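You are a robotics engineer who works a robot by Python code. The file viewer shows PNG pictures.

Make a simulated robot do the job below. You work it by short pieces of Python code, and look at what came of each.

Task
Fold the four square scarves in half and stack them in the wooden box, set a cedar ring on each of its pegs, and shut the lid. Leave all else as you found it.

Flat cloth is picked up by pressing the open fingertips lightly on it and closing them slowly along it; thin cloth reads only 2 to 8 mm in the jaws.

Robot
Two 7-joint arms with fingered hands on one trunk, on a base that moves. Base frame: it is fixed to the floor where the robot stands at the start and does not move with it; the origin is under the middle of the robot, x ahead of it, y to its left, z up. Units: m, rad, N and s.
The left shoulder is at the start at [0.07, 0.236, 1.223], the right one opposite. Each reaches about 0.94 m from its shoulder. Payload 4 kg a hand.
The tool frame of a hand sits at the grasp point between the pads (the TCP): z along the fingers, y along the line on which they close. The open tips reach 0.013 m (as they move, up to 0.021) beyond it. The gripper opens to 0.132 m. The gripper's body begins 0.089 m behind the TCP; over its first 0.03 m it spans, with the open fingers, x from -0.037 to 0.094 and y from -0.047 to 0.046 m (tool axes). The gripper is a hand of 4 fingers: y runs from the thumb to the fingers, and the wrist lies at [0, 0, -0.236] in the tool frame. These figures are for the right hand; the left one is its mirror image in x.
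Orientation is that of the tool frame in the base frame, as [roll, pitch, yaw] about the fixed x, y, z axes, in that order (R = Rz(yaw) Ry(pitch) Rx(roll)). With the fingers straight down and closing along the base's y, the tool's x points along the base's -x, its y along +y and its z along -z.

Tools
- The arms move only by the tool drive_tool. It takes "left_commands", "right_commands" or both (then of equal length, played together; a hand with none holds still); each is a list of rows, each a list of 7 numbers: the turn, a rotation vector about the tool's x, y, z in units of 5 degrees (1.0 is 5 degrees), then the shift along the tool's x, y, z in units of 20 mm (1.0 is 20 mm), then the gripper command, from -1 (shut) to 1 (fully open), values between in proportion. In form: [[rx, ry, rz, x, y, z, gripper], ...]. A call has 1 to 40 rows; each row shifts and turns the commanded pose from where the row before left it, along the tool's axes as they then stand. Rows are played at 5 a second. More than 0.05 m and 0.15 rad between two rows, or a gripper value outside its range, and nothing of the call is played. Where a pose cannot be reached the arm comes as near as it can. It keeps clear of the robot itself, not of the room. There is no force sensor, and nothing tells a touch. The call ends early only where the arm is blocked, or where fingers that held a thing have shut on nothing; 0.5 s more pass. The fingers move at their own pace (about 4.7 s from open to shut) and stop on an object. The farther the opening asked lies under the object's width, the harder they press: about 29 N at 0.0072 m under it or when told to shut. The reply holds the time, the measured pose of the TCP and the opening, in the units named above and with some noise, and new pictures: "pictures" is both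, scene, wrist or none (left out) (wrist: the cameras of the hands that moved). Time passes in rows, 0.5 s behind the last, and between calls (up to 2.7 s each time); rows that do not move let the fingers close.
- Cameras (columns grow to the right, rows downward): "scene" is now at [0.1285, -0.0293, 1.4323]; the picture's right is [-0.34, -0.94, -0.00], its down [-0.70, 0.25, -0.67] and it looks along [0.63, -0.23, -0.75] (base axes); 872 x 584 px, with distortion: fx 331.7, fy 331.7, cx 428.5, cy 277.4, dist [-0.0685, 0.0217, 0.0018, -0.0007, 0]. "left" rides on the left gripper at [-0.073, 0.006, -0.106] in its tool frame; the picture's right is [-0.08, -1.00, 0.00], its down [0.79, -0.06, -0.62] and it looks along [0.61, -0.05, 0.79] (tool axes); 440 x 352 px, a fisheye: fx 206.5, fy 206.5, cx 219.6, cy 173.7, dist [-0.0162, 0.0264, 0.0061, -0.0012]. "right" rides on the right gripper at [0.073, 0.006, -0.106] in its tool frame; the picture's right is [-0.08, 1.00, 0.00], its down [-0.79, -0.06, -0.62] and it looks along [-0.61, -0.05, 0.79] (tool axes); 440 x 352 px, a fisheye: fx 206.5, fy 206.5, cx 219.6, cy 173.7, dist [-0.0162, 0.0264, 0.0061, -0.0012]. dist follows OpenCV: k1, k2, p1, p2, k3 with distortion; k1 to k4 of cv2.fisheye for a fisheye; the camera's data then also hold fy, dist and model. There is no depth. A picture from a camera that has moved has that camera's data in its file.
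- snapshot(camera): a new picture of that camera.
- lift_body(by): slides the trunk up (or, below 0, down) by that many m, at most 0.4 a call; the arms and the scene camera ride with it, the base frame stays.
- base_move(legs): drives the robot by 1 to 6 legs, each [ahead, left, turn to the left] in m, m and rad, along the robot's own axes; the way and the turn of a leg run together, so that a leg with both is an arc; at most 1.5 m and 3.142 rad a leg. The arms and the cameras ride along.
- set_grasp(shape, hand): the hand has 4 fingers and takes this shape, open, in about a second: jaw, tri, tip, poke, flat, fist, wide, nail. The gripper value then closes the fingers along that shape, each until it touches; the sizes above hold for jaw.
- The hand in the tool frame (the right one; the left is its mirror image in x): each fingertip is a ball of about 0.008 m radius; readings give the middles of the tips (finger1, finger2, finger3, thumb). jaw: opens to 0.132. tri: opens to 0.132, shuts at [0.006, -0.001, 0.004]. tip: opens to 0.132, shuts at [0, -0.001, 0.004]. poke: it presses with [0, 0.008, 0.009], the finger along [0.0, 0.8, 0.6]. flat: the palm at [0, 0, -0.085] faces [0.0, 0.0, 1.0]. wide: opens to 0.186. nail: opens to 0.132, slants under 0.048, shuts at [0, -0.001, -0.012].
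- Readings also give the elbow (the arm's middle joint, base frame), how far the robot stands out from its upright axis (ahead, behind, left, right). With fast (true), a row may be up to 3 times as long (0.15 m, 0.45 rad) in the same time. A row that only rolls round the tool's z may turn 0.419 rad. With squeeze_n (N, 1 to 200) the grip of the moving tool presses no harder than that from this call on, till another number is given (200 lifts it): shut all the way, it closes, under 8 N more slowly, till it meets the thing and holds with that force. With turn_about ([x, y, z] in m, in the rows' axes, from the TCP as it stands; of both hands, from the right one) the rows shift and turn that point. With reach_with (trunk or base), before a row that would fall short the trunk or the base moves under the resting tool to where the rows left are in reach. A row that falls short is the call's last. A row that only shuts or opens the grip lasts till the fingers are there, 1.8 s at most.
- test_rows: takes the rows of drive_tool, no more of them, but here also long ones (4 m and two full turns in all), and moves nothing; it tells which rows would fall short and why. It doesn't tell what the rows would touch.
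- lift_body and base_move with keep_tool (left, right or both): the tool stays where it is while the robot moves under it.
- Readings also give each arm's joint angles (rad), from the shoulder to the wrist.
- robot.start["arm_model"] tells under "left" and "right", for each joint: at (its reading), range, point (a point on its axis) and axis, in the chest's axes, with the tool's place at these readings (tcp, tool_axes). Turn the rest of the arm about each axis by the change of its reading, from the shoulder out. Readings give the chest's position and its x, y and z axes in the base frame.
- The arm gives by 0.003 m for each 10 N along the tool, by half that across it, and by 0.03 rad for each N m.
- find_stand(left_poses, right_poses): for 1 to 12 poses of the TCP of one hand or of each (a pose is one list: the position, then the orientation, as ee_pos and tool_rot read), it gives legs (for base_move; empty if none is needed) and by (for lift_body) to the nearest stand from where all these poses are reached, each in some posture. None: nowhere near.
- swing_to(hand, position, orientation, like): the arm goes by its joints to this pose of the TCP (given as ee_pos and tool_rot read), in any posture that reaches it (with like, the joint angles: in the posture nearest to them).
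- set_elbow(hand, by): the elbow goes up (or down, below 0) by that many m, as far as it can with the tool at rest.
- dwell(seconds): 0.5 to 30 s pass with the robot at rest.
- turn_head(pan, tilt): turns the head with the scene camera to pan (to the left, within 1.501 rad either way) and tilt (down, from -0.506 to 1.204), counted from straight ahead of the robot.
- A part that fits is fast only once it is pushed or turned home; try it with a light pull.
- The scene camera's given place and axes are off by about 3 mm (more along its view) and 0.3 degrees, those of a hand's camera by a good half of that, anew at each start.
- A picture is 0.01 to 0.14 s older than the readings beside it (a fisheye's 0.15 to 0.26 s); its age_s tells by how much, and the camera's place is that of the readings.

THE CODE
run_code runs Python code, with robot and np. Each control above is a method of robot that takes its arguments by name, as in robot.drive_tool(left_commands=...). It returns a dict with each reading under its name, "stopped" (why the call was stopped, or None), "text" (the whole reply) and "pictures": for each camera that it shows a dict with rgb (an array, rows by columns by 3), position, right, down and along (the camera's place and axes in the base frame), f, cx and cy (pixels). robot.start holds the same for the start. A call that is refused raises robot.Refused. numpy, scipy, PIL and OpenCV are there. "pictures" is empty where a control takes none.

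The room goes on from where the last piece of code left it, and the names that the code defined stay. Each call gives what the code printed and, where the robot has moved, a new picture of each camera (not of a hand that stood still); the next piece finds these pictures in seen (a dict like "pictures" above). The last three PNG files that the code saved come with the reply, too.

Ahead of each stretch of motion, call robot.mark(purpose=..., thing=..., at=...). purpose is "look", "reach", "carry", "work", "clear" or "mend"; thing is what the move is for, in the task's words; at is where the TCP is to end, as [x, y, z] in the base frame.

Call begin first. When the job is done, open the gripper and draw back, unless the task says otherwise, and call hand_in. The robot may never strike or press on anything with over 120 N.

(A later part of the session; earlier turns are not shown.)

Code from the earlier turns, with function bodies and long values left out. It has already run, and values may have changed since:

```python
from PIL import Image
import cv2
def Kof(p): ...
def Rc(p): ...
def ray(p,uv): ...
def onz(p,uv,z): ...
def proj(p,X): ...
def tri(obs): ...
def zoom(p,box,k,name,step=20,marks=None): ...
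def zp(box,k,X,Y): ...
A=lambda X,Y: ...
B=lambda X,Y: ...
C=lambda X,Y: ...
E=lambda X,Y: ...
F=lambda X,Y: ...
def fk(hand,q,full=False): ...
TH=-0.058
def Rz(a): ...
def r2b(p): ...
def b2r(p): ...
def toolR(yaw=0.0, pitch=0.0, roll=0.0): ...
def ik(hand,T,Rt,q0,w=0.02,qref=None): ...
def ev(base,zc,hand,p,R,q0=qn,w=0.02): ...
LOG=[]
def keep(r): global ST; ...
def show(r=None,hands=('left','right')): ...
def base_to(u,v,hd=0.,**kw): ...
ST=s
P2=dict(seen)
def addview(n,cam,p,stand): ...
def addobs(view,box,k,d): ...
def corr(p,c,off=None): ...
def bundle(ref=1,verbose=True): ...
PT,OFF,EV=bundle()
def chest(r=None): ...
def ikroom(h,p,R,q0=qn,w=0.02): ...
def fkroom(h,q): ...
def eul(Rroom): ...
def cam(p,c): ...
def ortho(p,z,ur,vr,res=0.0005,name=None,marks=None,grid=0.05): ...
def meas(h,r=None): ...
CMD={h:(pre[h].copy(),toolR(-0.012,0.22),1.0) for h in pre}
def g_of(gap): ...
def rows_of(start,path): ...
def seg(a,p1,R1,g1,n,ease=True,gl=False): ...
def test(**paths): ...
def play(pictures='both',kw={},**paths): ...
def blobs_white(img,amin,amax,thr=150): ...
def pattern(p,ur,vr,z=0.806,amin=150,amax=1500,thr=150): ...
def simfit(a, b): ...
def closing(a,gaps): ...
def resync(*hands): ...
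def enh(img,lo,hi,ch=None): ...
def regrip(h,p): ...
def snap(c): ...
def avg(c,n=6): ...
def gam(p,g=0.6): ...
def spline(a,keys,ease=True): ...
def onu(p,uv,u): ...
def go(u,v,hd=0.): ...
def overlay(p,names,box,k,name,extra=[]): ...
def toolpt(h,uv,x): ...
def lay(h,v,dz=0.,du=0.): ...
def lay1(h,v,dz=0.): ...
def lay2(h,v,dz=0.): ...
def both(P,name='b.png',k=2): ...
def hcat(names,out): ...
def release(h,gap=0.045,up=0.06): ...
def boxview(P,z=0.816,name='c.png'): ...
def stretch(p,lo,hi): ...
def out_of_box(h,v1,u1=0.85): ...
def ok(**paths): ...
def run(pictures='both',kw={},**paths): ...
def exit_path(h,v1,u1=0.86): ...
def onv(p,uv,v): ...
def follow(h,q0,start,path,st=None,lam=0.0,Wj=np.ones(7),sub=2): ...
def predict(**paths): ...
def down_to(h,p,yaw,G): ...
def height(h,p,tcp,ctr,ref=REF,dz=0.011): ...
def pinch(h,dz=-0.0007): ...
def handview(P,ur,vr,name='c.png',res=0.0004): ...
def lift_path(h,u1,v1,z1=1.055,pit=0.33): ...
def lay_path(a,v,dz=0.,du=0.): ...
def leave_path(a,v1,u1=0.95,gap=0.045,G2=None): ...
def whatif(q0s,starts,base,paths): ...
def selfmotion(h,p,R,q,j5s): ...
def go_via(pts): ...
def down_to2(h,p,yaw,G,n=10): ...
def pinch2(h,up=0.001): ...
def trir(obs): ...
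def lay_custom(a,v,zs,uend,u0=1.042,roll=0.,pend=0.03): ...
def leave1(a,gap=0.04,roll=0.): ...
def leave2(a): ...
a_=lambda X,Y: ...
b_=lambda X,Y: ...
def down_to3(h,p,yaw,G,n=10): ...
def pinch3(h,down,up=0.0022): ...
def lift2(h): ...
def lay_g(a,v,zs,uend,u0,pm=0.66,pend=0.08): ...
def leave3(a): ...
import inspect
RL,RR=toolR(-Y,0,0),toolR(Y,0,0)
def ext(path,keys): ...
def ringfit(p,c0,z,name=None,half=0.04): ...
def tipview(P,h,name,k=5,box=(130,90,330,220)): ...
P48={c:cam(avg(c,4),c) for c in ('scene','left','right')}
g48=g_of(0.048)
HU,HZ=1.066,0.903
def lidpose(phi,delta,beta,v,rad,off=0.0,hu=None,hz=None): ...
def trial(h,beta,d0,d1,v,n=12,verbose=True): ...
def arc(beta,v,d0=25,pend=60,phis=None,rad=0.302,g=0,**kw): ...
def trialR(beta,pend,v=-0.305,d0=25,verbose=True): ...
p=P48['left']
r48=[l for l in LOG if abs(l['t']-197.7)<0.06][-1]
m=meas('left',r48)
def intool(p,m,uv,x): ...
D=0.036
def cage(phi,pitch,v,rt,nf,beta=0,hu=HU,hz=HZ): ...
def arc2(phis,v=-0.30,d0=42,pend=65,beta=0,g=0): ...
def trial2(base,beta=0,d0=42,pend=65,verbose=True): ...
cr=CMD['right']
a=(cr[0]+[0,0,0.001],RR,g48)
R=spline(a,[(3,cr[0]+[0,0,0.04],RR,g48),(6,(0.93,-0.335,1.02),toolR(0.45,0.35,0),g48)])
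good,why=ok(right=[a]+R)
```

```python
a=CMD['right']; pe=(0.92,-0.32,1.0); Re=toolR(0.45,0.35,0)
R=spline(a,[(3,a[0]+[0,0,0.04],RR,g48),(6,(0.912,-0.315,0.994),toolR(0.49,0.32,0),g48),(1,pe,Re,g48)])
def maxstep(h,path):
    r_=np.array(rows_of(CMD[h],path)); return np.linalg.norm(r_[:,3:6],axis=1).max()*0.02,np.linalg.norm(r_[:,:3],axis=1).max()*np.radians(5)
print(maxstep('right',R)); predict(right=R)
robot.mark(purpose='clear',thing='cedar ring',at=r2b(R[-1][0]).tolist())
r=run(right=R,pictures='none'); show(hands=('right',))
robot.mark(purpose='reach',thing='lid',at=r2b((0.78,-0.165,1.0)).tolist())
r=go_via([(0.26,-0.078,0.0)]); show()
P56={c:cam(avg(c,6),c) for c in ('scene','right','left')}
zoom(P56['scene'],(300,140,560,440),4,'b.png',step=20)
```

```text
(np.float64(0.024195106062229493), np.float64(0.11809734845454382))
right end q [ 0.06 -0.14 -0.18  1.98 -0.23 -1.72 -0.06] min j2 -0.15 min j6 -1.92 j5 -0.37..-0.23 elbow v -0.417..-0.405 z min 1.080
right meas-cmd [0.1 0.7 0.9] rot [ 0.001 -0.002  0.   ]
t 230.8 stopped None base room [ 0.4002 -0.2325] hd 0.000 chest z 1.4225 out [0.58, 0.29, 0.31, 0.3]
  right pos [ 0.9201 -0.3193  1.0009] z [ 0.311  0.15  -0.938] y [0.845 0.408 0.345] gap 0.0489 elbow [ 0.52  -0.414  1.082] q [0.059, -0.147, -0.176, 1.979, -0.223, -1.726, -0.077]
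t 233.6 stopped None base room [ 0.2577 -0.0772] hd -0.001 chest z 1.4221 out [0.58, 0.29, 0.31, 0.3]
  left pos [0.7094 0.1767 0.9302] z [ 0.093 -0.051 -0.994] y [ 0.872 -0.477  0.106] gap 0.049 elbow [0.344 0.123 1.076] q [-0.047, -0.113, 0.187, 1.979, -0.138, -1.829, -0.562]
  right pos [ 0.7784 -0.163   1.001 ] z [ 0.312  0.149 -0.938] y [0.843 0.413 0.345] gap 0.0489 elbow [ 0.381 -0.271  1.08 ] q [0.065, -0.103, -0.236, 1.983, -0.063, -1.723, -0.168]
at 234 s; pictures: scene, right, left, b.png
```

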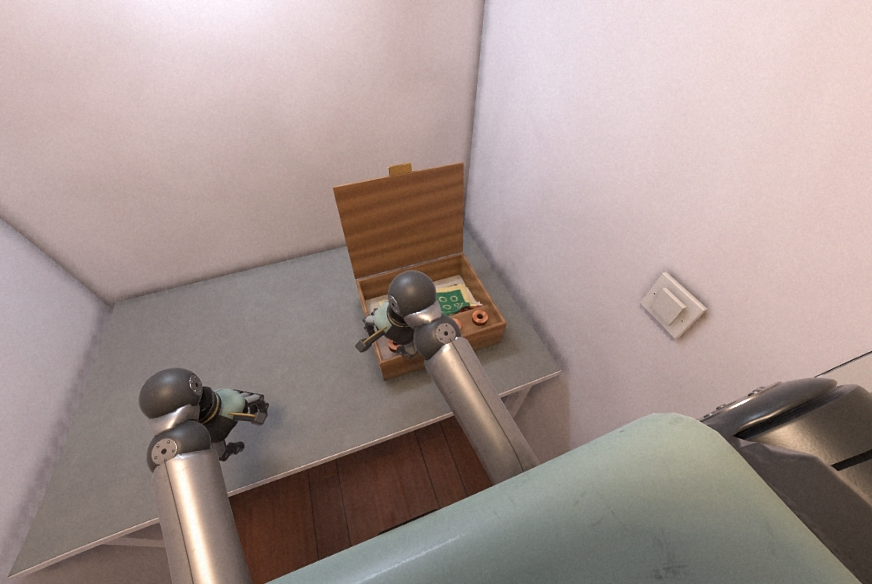

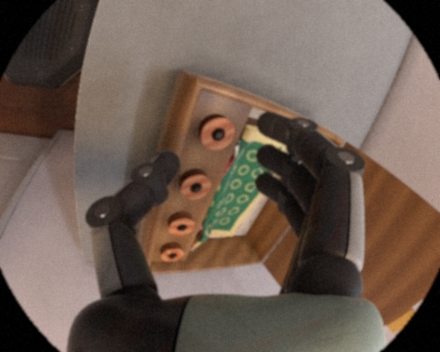

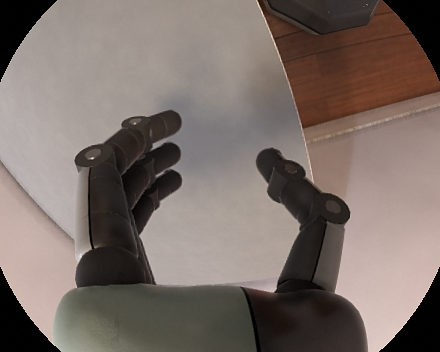

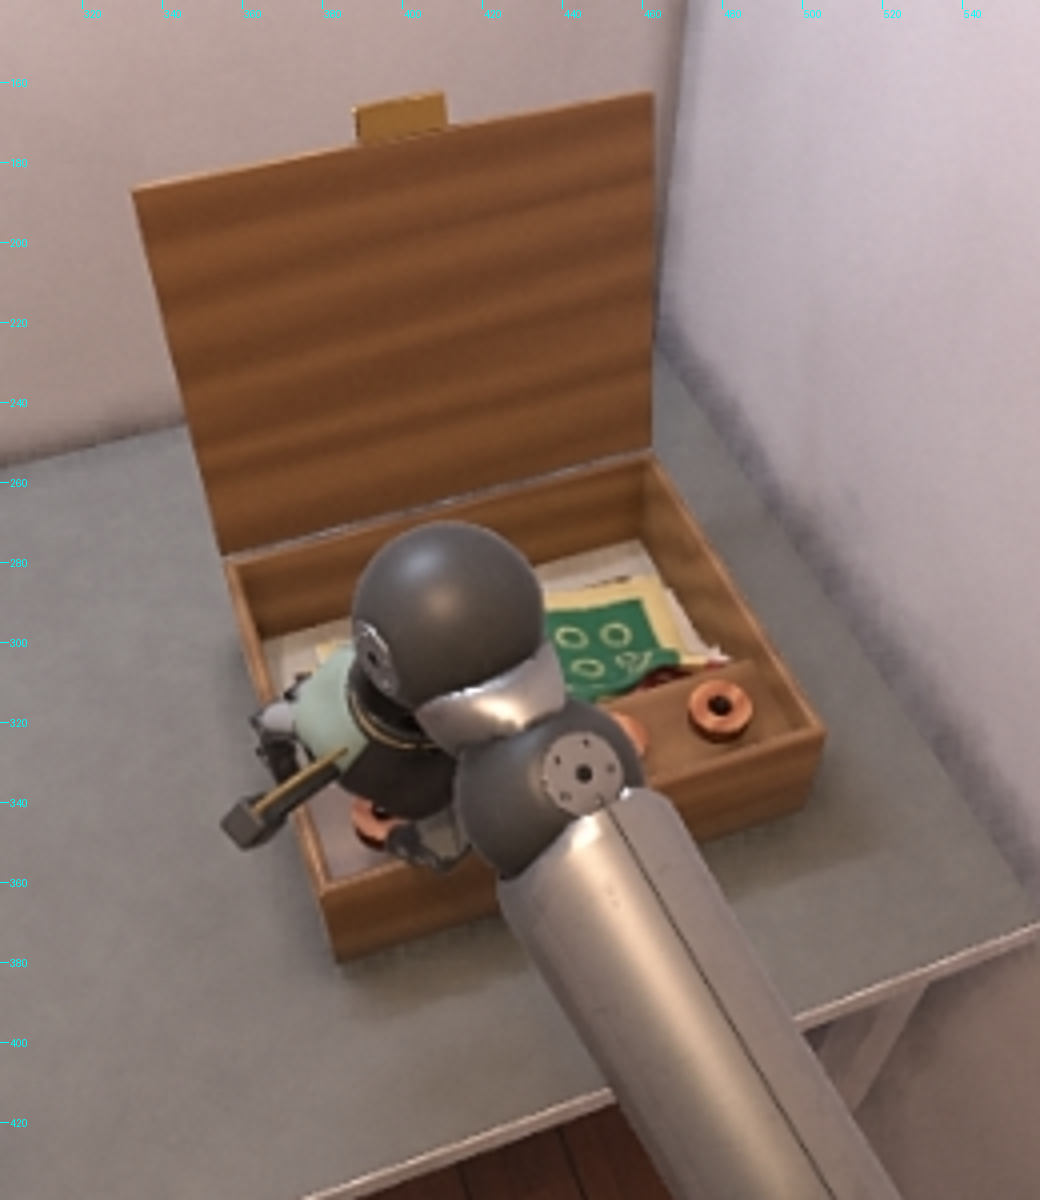

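```python
ks=['BLt','BRt','FLb','FLt','FRb','FRt','lidL','lidR','tabL','tabR']
zoom(gam(P56['scene'],.8),(320,150,520,390),5,'a.png',step=20,marks=[proj(P56['scene'],r2b(PT[k])) for k in ks])
def wallview(p,name):
    us=np.arange(0.63,0.48,-0.0003); zs=np.arange(1.27,1.12,-0.0003); Z,U=np.meshgrid(zs,us,indexing='ij')
    uv=proj(p,np.c_[U.ravel(),np.full(U.size,-0.602),Z.ravel()]@Rz(TH).T).astype(np.float32).reshape(*U.shape,2)
    Image.fromarray(cv2.remap(p['rgb'],uv[...,0],uv[...,1],cv2.INTER_CUBIC)).save(name)
wallview(P2['scene'],'t1.png'); wallview(P56['scene'],'t2.png'); hcat(['t1.png','t2.png'],'b.png')
print(b2r(P2['scene']['position']),b2r(P56['scene']['position']))
```

```text
[0.4858 0.0708 1.6323] [ 0.3832 -0.1051  1.6329]
at 234 s; pictures: a.png, b.png
```

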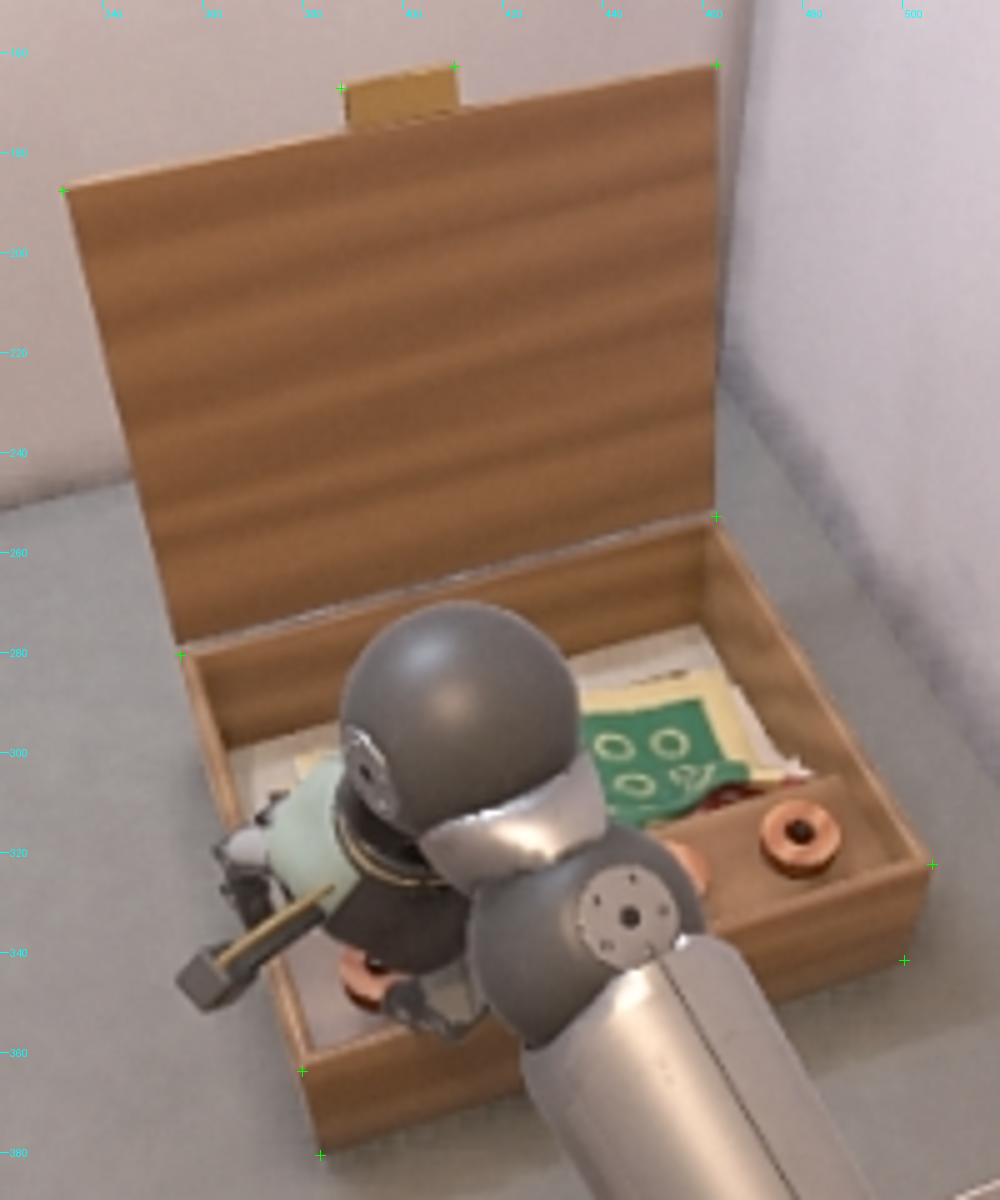

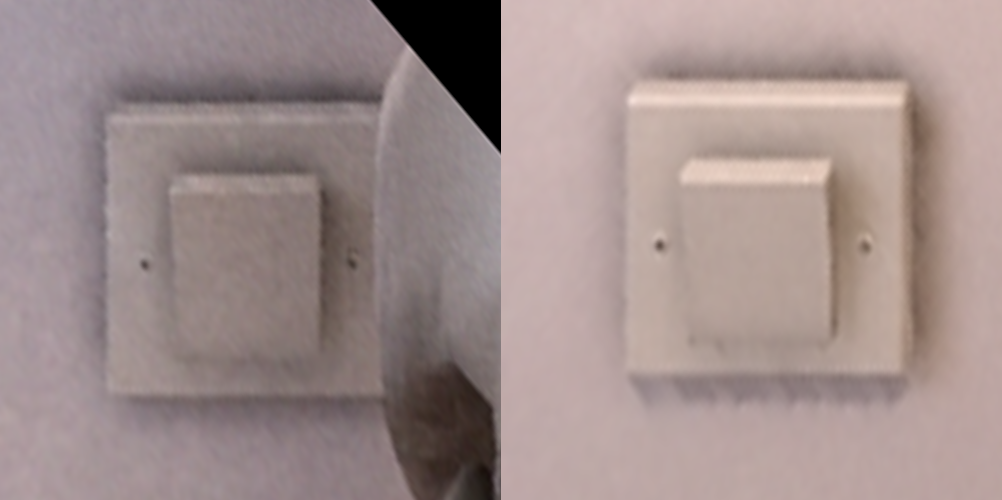

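```python
def handballs(p,R,gap):
    yf=gap/2+0.008; yt=-gap/2-0.010; B=[]
    for x in (-0.023,0,0.023): B+=[((x,yf,0.005),0.008),((x,0.021+yf*0.75,-0.008-0.1*yf),0.010),((x,0.035+yf*0.65,-0.042),0.012)]
    B+=[((0,yt,0.004),0.008),((0,-0.011+yt*0.88,-0.015),0.010),((0,-0.033+yt*0.65,-0.047),0.012),((0,0,-0.13),0.06),((0.073,0.006,-0.106),0.025),((0,0,-0.236),0.055)]
    return np.array([p+R@np.array(b[0]) for b in B]),np.array([b[1] for b in B])
def lidclear(p,R,gap,phi):
    C,r=handballs(p,R,gap); ph=np.radians(phi); er=np.array([-np.cos(ph),0,np.sin(ph)]); n=np.array([np.sin(ph),0,np.cos(ph)])
    d=C-[HU,0,HZ]; Lc=np.c_[d@er,d[:,1],d@n]
    def sd(lo,hi): q=np.maximum(np.array(lo)-Lc,Lc-np.array(hi)); return np.linalg.norm(np.maximum(q,0),axis=1)+np.minimum(q.max(1),0)
    return np.minimum(sd((0,-0.476,0),(0.288,-0.128,0.008)),sd((0.28,-0.33,0),(0.313,-0.271,0.008)))-r
A=arc2(np.linspace(100.5,0,21),v=-0.3005); pg,Rg,_=A[0]; print(pg,eul(Rg))
g52=g_of(0.052); pre=pg-Rg[:,2]*0.04
R=spline(CMD['right'],[(7,(0.925,-0.245,1.14),toolR(0.18,0.52,0),g52),(6,(1.055,-0.297,1.236),Rg,g52),(3,pre+[-0.002,0,0.001],Rg,g52),(1,pre,Rg,g52)])
for x in R: print(x[0].round(3),'%.3f'%lidclear(x[0],x[1],0.052,100.5).min())
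print(maxstep('right',R)); predict(right=R); full=R+[(pg,Rg,g52)]+[(a[0],a[1],g52) for a in A[1:]]; predict(right=full); print(ok(right=full))
for ph,a in zip(np.linspace(100.5,0,21),A): c=lidclear(a[0],a[1],0.018,ph); print('%.0f'%ph,a[0].round(3),'fing',c[3:6].round(4),'thumb',c[9:12].round(4))
```

```text
[ 1.1205 -0.3005  1.1936] [2.5978323449713088, 0.0, 1.5127963267948967]
[ 0.799 -0.177  1.022] 0.235
[ 0.82  -0.189  1.043] 0.220
[ 0.841 -0.201  1.064] 0.205
[ 0.861 -0.213  1.084] 0.189
[ 0.883 -0.224  1.103] 0.173
[ 0.904 -0.235  1.122] 0.157
[ 0.925 -0.245  1.14 ] 0.140
[ 0.947 -0.255  1.159] 0.123
[ 0.97  -0.266  1.181] 0.105
[ 0.993 -0.277  1.201] 0.087
[ 1.016 -0.286  1.219] 0.070
[ 1.037 -0.293  1.231] 0.056
[ 1.055 -0.297  1.236] 0.045
[ 1.073 -0.299  1.234] 0.033
[ 1.089 -0.3    1.231] 0.026
[ 1.098 -0.3    1.229] 0.024
[ 1.1   -0.3    1.228] 0.023
(np.float64(0.03321816599051767), np.float64(0.05543237183507723))
right end q [ 1.07 -0.02 -0.03  1.01  0.05 -1.53 -0.02] min j2 -0.12 min j6 -1.78 j5 -0.05..0.06 elbow v -0.306..-0.266 z min 1.084
right end q [-0.44  0.09 -0.13  1.86  0.14 -0.27  0.05] min j2 -0.12 min j6 -1.78 j5 -0.05..0.15 elbow v -0.341..-0.266 z min 1.075
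(True, 'every row is in reach')
100 [ 1.121 -0.3    1.194] fing [0.0007 0.0068 0.0327] thumb [0.0029 0.02   0.0525]
95 [ 1.095 -0.3    1.197] fing [0.0007 0.0069 0.0327] thumb [0.003  0.0201 0.0525]
90 [ 1.069 -0.3    1.199] fing [0.0007 0.0069 0.0328] thumb [0.0031 0.0202 0.0525]
85 [ 1.043 -0.3    1.198] fing [0.0006 0.0071 0.0328] thumb [0.0034 0.0203 0.0525]
80 [ 1.017 -0.3    1.195] fing [0.0006 0.0072 0.033 ] thumb [0.0037 0.0206 0.0525]
75 [ 0.991 -0.3    1.19 ] fing [0.0006 0.0075 0.0331] thumb [0.0042 0.0208 0.0525]
70 [ 0.966 -0.3    1.183] fing [0.0006 0.0079 0.0334] thumb [0.0049 0.0212 0.0525]
65 [ 0.941 -0.3    1.173] fing [0.0006 0.0084 0.0338] thumb [0.0058 0.0217 0.0522]
60 [ 0.918 -0.3    1.162] fing [0.0005 0.009  0.0343] thumb [0.0068 0.0221 0.0518]
55 [ 0.895 -0.3    1.149] fing [0.0005 0.0098 0.0349] thumb [0.0079 0.0224 0.0513]
50 [ 0.873 -0.3    1.134] fing [0.0004 0.0106 0.0356] thumb [0.009  0.0226 0.0509]
45 [ 0.852 -0.3    1.117] fing [0.0003 0.0115 0.0365] thumb [0.01   0.0225 0.0505]
40 [ 0.833 -0.3    1.098] fing [0.0003 0.0124 0.0374] thumb [0.0108 0.0221 0.0503]
35 [ 0.816 -0.3    1.078] fing [0.0002 0.0134 0.0383] thumb [0.0115 0.0214 0.0502]
30 [ 0.8   -0.3    1.056] fing [0.0001 0.0143 0.0393] thumb [0.0119 0.0208 0.0503]
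25 [ 0.789 -0.3    1.032] fing [-0.      0.0149  0.039 ] thumb [0.012  0.0198 0.0492]
20 [ 0.78  -0.3    1.007] fing [-0.0001  0.0159  0.0383] thumb [0.0119 0.0183 0.0472]
15 [ 0.774 -0.3    0.982] fing [-0.0002  0.0169  0.0382] thumb [0.0115 0.0164 0.0451]
10 [ 0.77  -0.3    0.956] fing [-0.0003  0.0177  0.0388] thumb [0.0108 0.0143 0.0427]
5 [ 0.768 -0.3    0.931] fing [-0.0003  0.0184  0.04  ] thumb [0.0098 0.0119 0.0404]
0 [ 0.768 -0.3    0.905] fing [-0.0004  0.019   0.0419] thumb [0.0086 0.0092 0.0381]
at 234 s; pictures: scene
```

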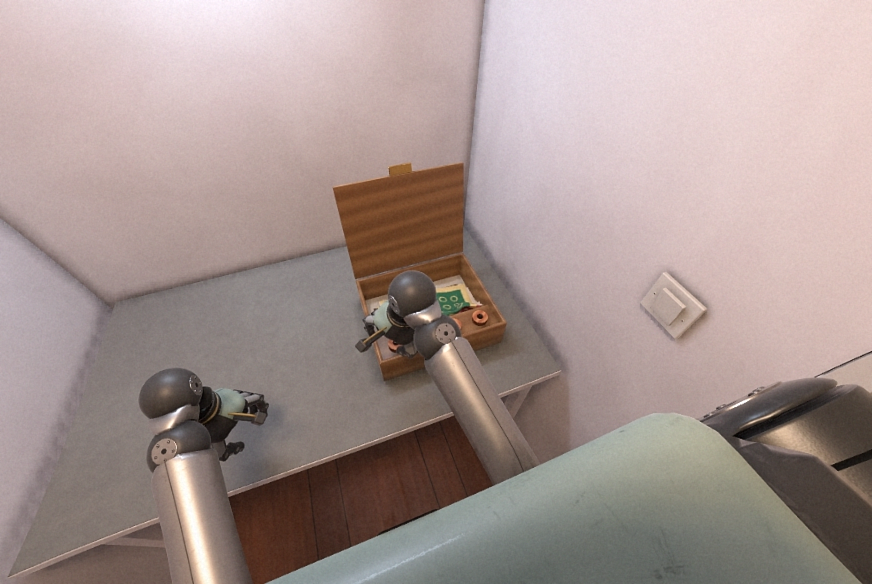

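```python
robot.mark(purpose='reach',thing='lid',at=r2b(pre).tolist())
r=run(right=R,pictures='none'); show(hands=('right',))
P57={c:cam(avg(c,6),c) for c in ('scene','right')}
zoom(gam(P57['right'],.7),(60,20,380,280),4,'b.png',step=20,marks=[proj(P57['right'],r2b(PT[k])) for k in ks])
```

```text
right meas-cmd [ 0.3 -1.3  0.5] rot [ 0.002 -0.001 -0.001]
t 238.0 stopped None base room [ 0.2577 -0.0772] hd -0.003 chest z 1.4222 out [0.89, 0.29, 0.31, 0.29]
  right pos [ 1.1001 -0.3018  1.2284] z [ 0.518  0.001 -0.855] y [ 0.855 -0.002  0.518] gap 0.0515 elbow [ 0.647 -0.308  1.28 ] q [1.061, -0.017, -0.024, 1.037, 0.052, -1.548, -0.023]
at 238 s; pictures: scene, right, b.png
```

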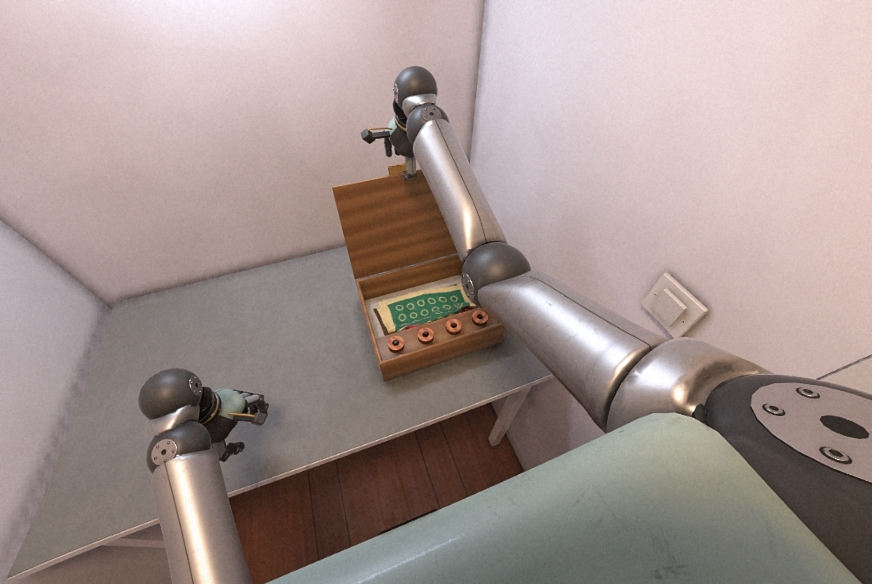

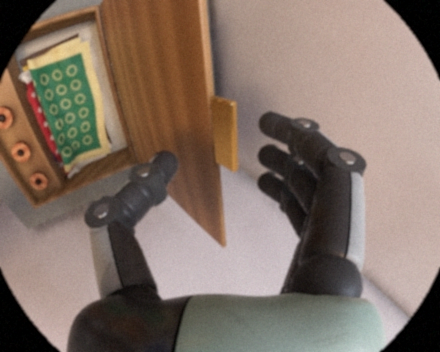

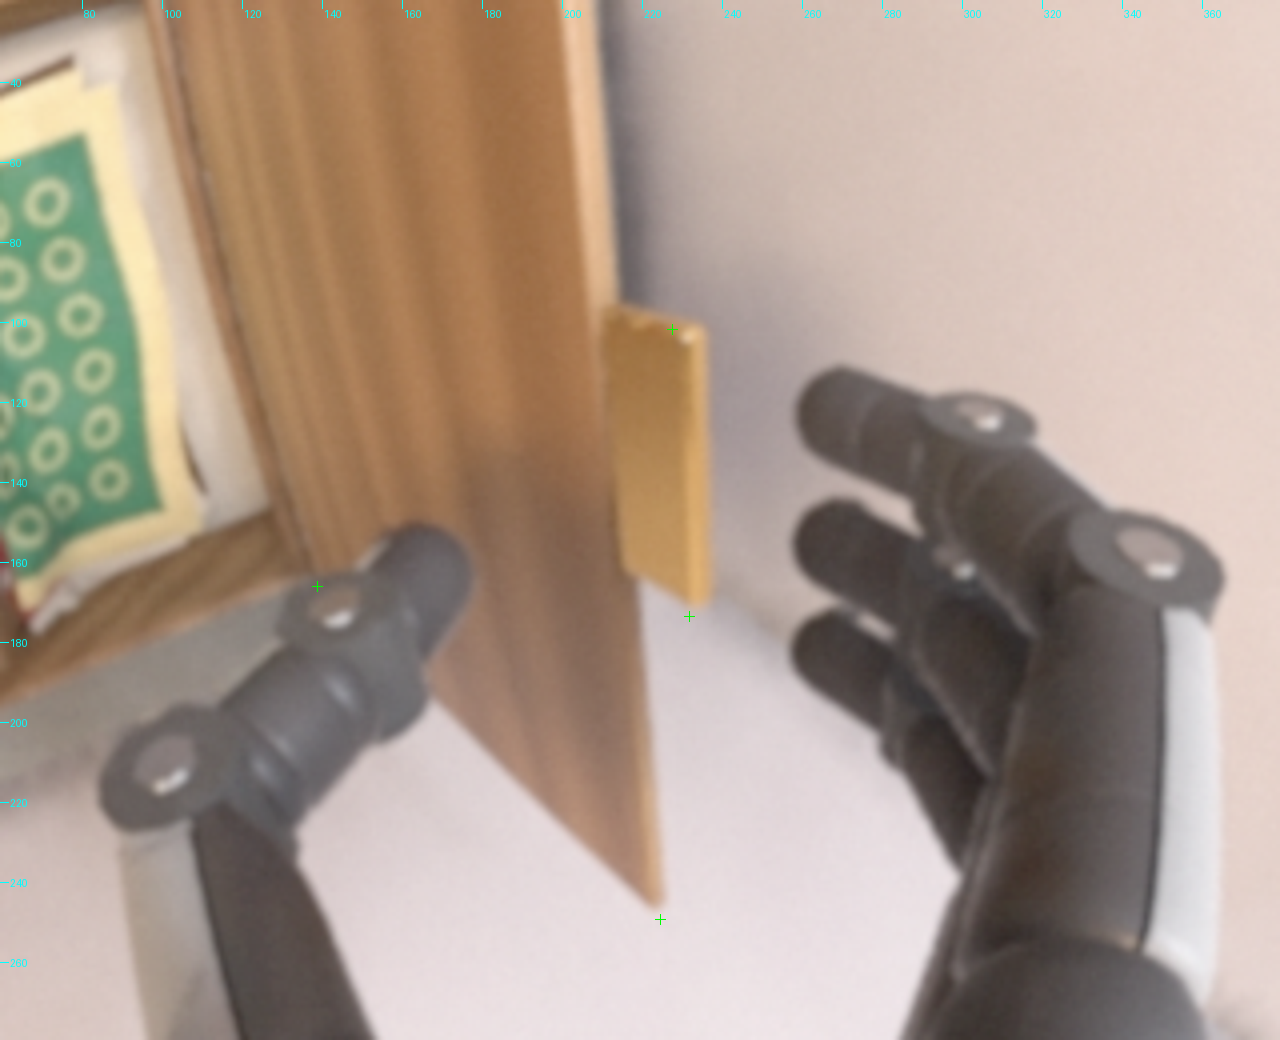

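```python
p=P57['right']; o=b2r(p['position']); bx=(60,20,380,280)
def dirr(X,Y): return Rz(TH).T@ray(p,zp(bx,4,X,Y)).ravel()
def pair(a,b,w):
    a,b=dirr(*a),dirr(*b); s=np.linalg.lstsq(np.c_[a,-b],np.array([0,w,0]),rcond=None)[0]; return (o+a*s[0]).round(4),(o+b*s[1]).round(4)
print(o)
for w in (0.058,0.06): print(w,'tip inner',pair((686,335),(689,606),w),'tip outer',pair((706,327),(709,603),w),'root',pair((607,320),(625,570),w))
for v in (-0.474,-0.478): d=dirr(650,908); print('lid corner',(o+d*(v-o[1])/d[1]).round(4))
ortho(gam(P57['scene'],.8),0.865,(0.76,1.09),(-0.50,-0.10),0.0005,'t1.png'); ortho(gam(P57['right'],.8),0.865,(0.76,1.09),(-0.50,-0.10),0.0005,'t2.png'); hcat(['t1.png','t2.png'],'b.png')
```

```text
[ 1.0529 -0.2284  1.3214]
0.058 tip inner (array([ 1.1265, -0.2735,  1.2073]), array([ 1.1245, -0.3314,  1.206 ])) tip outer (array([ 1.1285, -0.2717,  1.2105]), array([ 1.1271, -0.3297,  1.2096])) root (array([ 1.123 , -0.2749,  1.1854]), array([ 1.1214, -0.3329,  1.1846]))
0.06 tip inner (array([ 1.129 , -0.2751,  1.2033]), array([ 1.1269, -0.335 ,  1.202 ])) tip outer (array([ 1.1311, -0.2732,  1.2067]), array([ 1.1296, -0.3332,  1.2057])) root (array([ 1.1254, -0.2765,  1.1807]), array([ 1.1238, -0.3365,  1.1799]))
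lid corner [ 1.118  -0.474   1.1813]
lid corner [ 1.1191 -0.478   1.1791]
at 238 s; pictures: b.png
```

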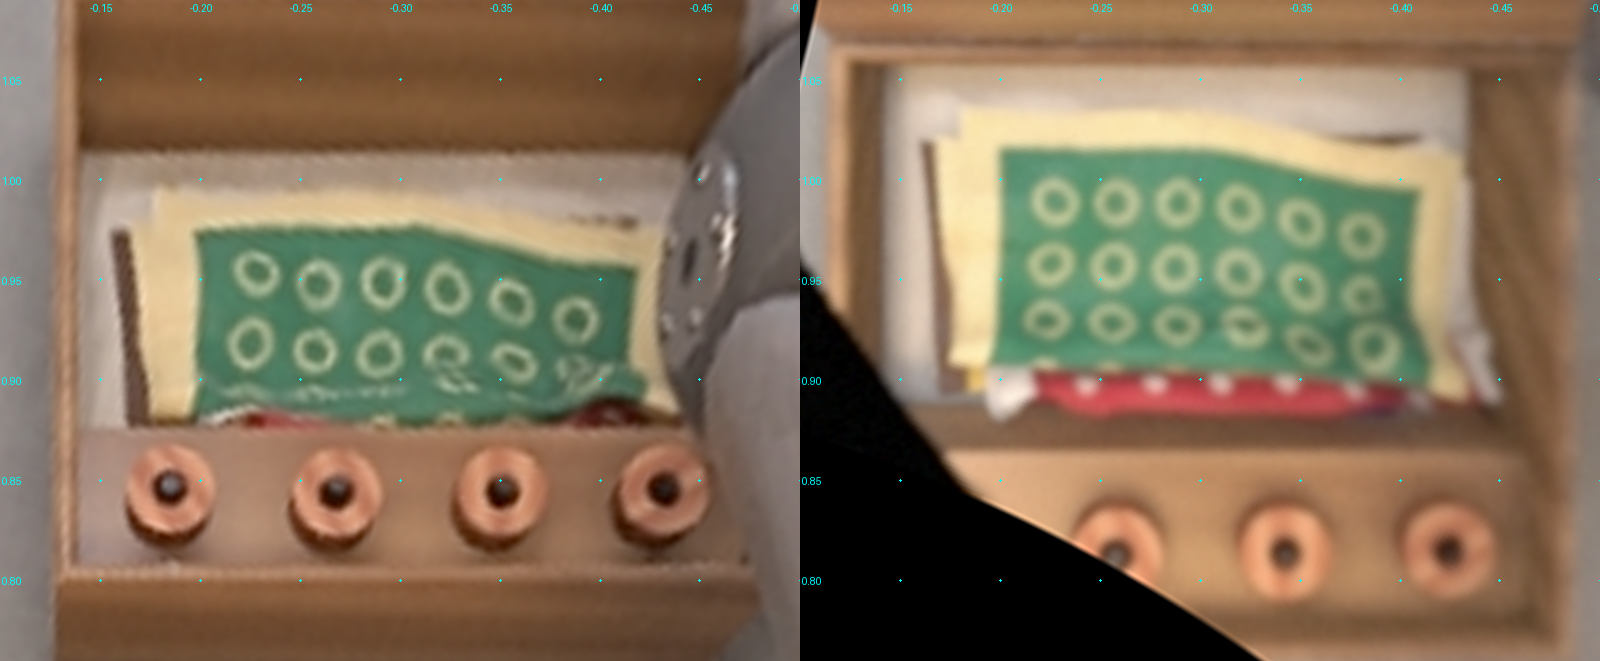

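```python
D=0.036; g19=g_of(0.019)
def arc3(phis,v=-0.3025,d0=42,pend=66,g=g19,nf=0.0150):
    out=[]
    for phi in phis:
        k=10.0; pitch=90-phi+d0; pitch=-k*np.log(np.exp(-pitch/k)+np.exp(-pend/k)); dl=np.radians(pitch-90+phi)
        p,R=cage(phi,pitch,v,min(0.302,0.302-D*np.sin(dl)),nf,0,1.0675,0.898); out.append((p,R,g))
    return out
pg,Rg,_=arc3([100.5],nf=0.016)[0]; print(pg)
R=seg(CMD['right'],pg,Rg,g_of(0.044),4)+[(pg,Rg,g19)]
robot.mark(purpose='reach',thing='lid',at=r2b(pg).tolist())
r=run(right=R,pictures='none',kw={'squeeze_n':200}); show(hands=('right',)); print(ST['right_fingertips'])
P58={c:cam(avg(c,4),c) for c in ('scene','right')}
tipview(P58,'right','b.png',5)
```

```text
[ 1.1217 -0.3025  1.1866]
right meas-cmd [-0.1 -1.5  1. ] rot [ 0.002 -0.    -0.001]
t 240.4 stopped None base room [ 0.2577 -0.0772] hd -0.003 chest z 1.4222 out [0.9, 0.29, 0.31, 0.29]
  right pos [ 1.1215 -0.304   1.1876] z [ 0.518  0.001 -0.855] y [ 0.855 -0.002  0.518] gap 0.0186 elbow [ 0.65  -0.308  1.288] q [1.084, -0.019, -0.012, 0.869, 0.045, -1.405, -0.023]
[[0.0225, 0.0144, 0.0051], [-0.0003, 0.0171, 0.0054], [-0.0228, 0.0174, 0.0051], [0.0004, -0.0158, 0.0022]]
at 240 s; pictures: scene, right, b.png
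```

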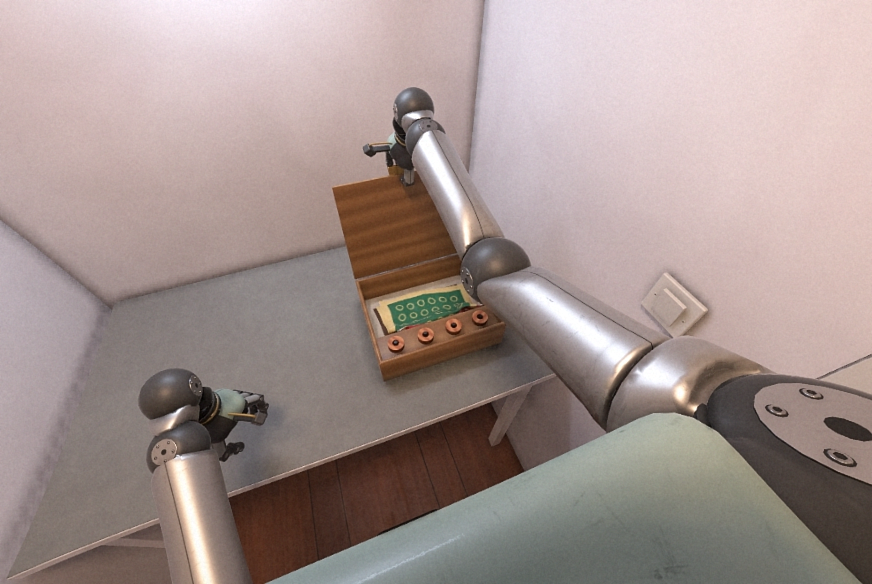

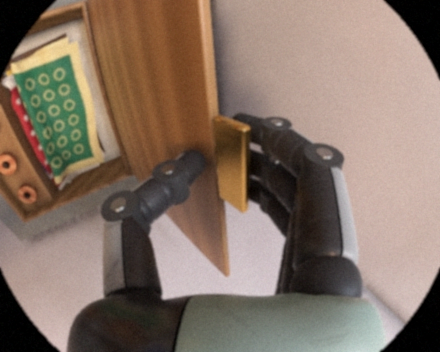

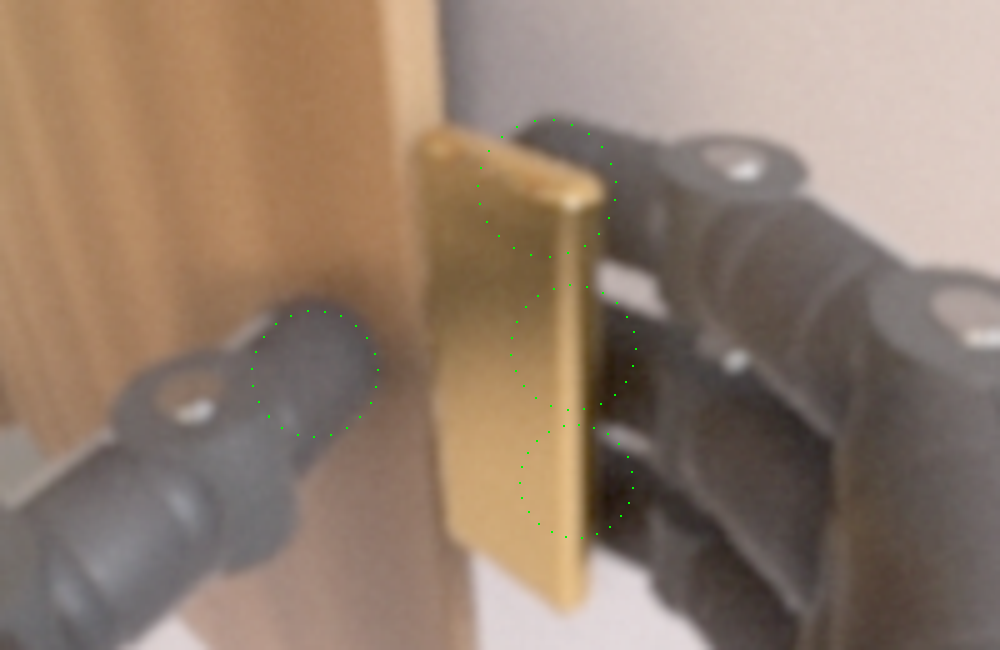

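```python
phis=[99,96,91.5,86,80,74,68.5,64,61]
R=arc3(phis,v=-0.3015); predict(right=R); print(maxstep('right',R))
robot.mark(purpose='work',thing='lid',at=r2b(R[-1][0]).tolist())
r=run(right=R,pictures='none'); show(hands=('right',)); print(ST['right_fingertips'])
P59={c:cam(avg(c,4),c) for c in ('scene','right')}
tipview(P59,'right','t1.png',4); zoom(gam(P59['scene'],.8),(320,150,520,390),3,'t2.png',step=0,marks=[proj(P59['scene'],r2b(PT[k])) for k in ks[:6]]); hcat(['t1.png','t2.png'],'b.png')
```

```text
right end q [ 0.14  0.02 -0.07  2.08  0.09 -1.14 -0.02] min j2 -0.02 min j6 -1.45 j5 0.05..0.09 elbow v -0.319..-0.306 z min 1.083
(np.float64(0.03101679106563821), np.float64(0.08840277685878613))
right meas-cmd [-0.6 -1.7  1.1] rot [ 0.002  0.003 -0.002]
t 242.8 stopped None base room [ 0.2577 -0.0772] hd -0.003 chest z 1.4222 out [0.69, 0.29, 0.31, 0.3]
  right pos [ 0.9219 -0.3032  1.1575] z [ 0.876 -0.001 -0.483] y [ 0.483 -0.003  0.876] gap 0.0178 elbow [ 0.407 -0.323  1.083] q [0.138, 0.033, -0.072, 2.079, 0.089, -1.148, -0.01]
[[0.0238, 0.0181, 0.005], [-0.0001, 0.0179, 0.0062], [-0.0226, 0.0172, 0.0061], [0.0, -0.0198, 0.0045]]
at 243 s; pictures: scene, right, b.png
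```

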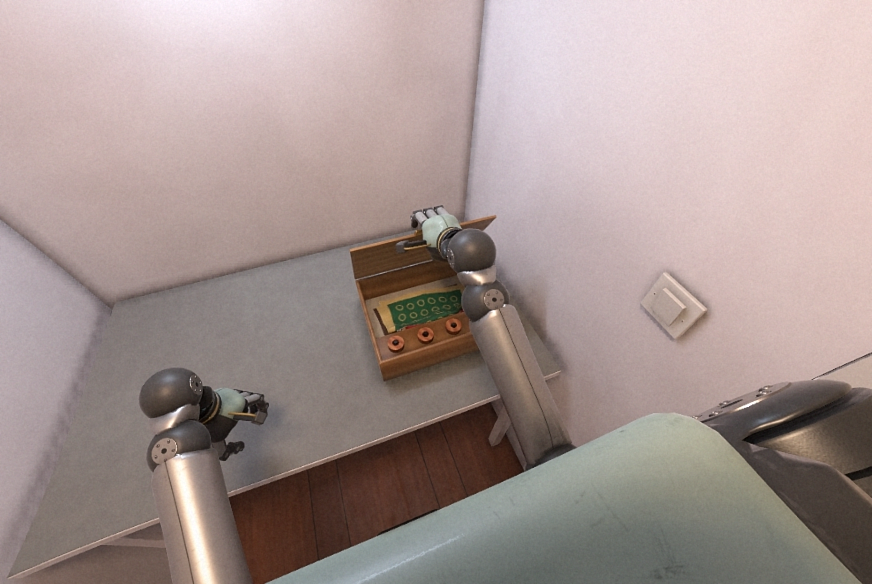

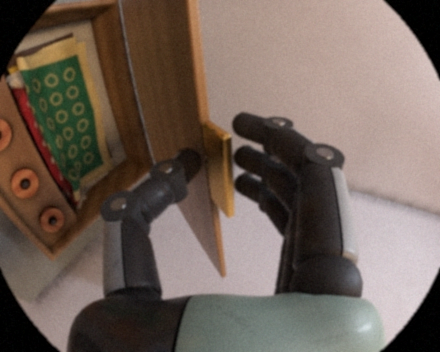

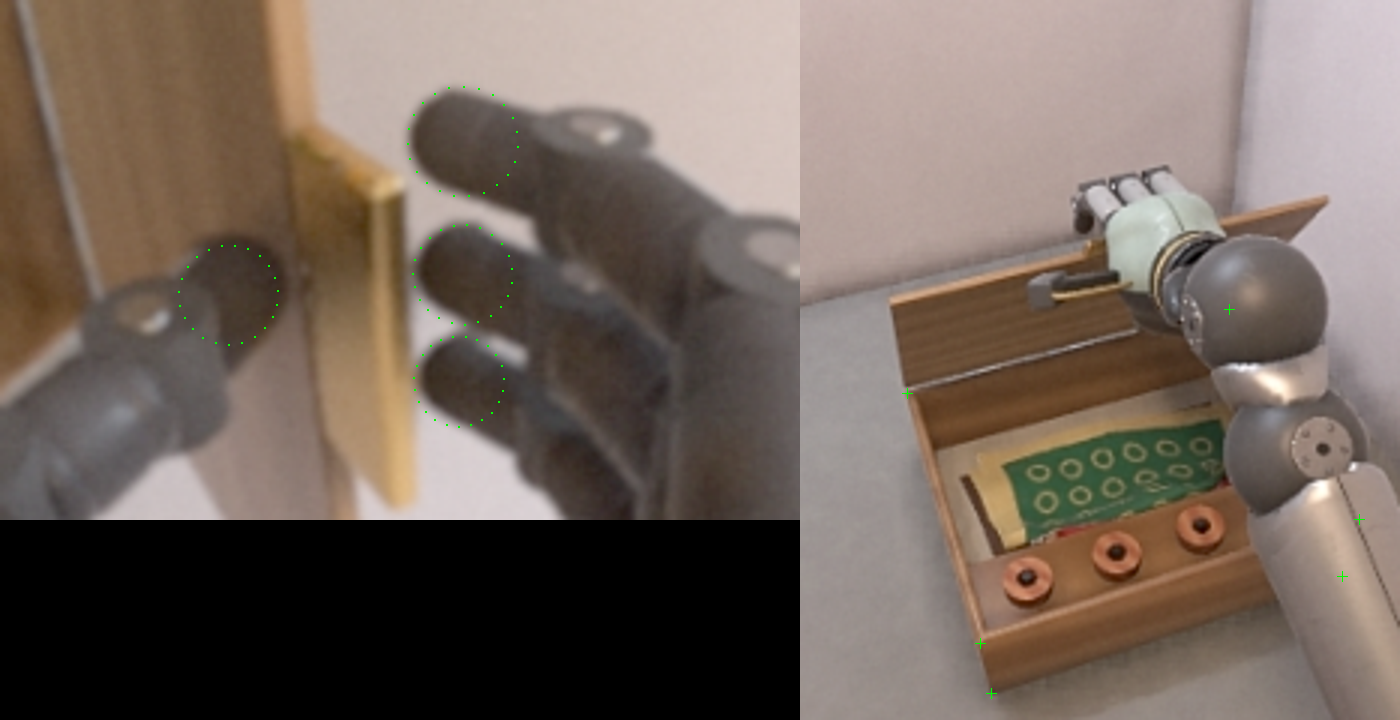

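```python
def tabfit(p,bx,k,pts,w=0.0585):
    o=b2r(p['position']); out={}
    for name,(a,b) in pts.items():
        a,b=[Rz(TH).T@ray(p,zp(bx,k,*x)).ravel() for x in (a,b)]; s=np.linalg.lstsq(np.c_[a,-b],np.array([0,w,0]),rcond=None)[0]
        c=o+0.5*(a*s[0]+b*s[1]); d=c-[1.0675,0,0.898]; out[name]=c; print(name,c.round(4),'radius %.4f'%np.hypot(d[0],d[2]),'angle %.1f'%np.degrees(np.arctan2(d[2],-d[0])))
    m=meas('right'); T=np.array(ST['right_fingertips'])@m[1].T+m[0]
    for nm,c in (('finger',T[:3].mean(0)),('thumb',T[3])):
        d=c-[1.0675,0,0.898]; print(nm,c.round(4),'radius %.4f'%np.hypot(d[0],d[2]),'angle %.1f'%np.degrees(np.arctan2(d[2],-d[0])))
    return out
tabfit(P59['right'],(130,90),4,{'tip':((381,192),(392,503)),'root':((297,146),(328,440))});
for ph in (61,50,40,30,20,10,0):
    p,Rr,_=arc3([ph])[0]; t=p+Rr@[0,-0.0195,0.0042]-[1.0675,0,0.898]; print(ph,'thumb radius %.4f'%np.hypot(t[0],t[2]),'angle %.1f'%np.degrees(np.arctan2(t[2],-t[0])),'pitch %.0f'%np.degrees(np.arctan2(Rr[0,2],-Rr[2,2])))
```

```text
tip [ 0.9137 -0.307   1.168 ] radius 0.3108 angle 60.3
root [ 0.9224 -0.3073  1.15  ] radius 0.2908 angle 60.1
finger [ 0.9355 -0.3029  1.1702] radius 0.3025 angle 64.1
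thumb [ 0.9163 -0.3031  1.138 ] radius 0.2836 angle 57.8
61 thumb radius 0.2828 angle 57.8 pitch 61
50 thumb radius 0.2875 angle 46.4 pitch 64
40 thumb radius 0.2929 angle 36.1 pitch 65
30 thumb radius 0.2989 angle 25.9 pitch 66
20 thumb radius 0.3026 angle 15.9 pitch 66
10 thumb radius 0.3026 angle 6.1 pitch 66
0 thumb radius 0.3026 angle -3.5 pitch 66
at 243 s; pictures: none, as the robot has not moved
```

```python
phis=[58,53,47,41,35,29,23.5,19,15.5,13]
R=arc3(phis,v=-0.3005); predict(right=R); print(maxstep('right',R))
robot.mark(purpose='work',thing='lid',at=r2b(R[-1][0]).tolist())
r=run(right=R,pictures='none'); show(hands=('right',)); print(ST['right_fingertips'])
P60={c:cam(avg(c,4),c) for c in ('scene','right')}
zoom(gam(P60['right'],.7),(60,40,340,280),5,'b.png',step=0,marks=[proj(P60['right'],r2b((0.781,v,0.898))) for v in np.arange(-0.47,-0.2,0.02)])
```

```text
right end q [-0.48  0.08 -0.11  2.04  0.12 -0.41  0.02] min j2 0.04 min j6 -1.11 j5 0.10..0.12 elbow v -0.336..-0.324 z min 1.075
(np.float64(0.031652803419280326), np.float64(0.022705374326058837))
right meas-cmd [ 0.1 -1.2 -0. ] rot [ 0.     0.004 -0.003]
t 245.3 stopped None base room [ 0.2577 -0.0772] hd -0.003 chest z 1.4226 out [0.54, 0.29, 0.31, 0.3]
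  right pos [ 0.7729 -0.3017  0.9651] z [ 0.911 -0.003 -0.412] y [ 0.412 -0.001  0.911] gap 0.0175 elbow [ 0.199 -0.33   1.099] q [-0.469, 0.054, -0.091, 2.03, 0.101, -0.41, 0.009]
[[0.0238, 0.0181, 0.005], [-0.0001, 0.0179, 0.0062], [-0.0226, 0.0172, 0.0061], [0.0002, -0.0197, 0.0045]]
at 245 s; pictures: scene, right, b.png
```

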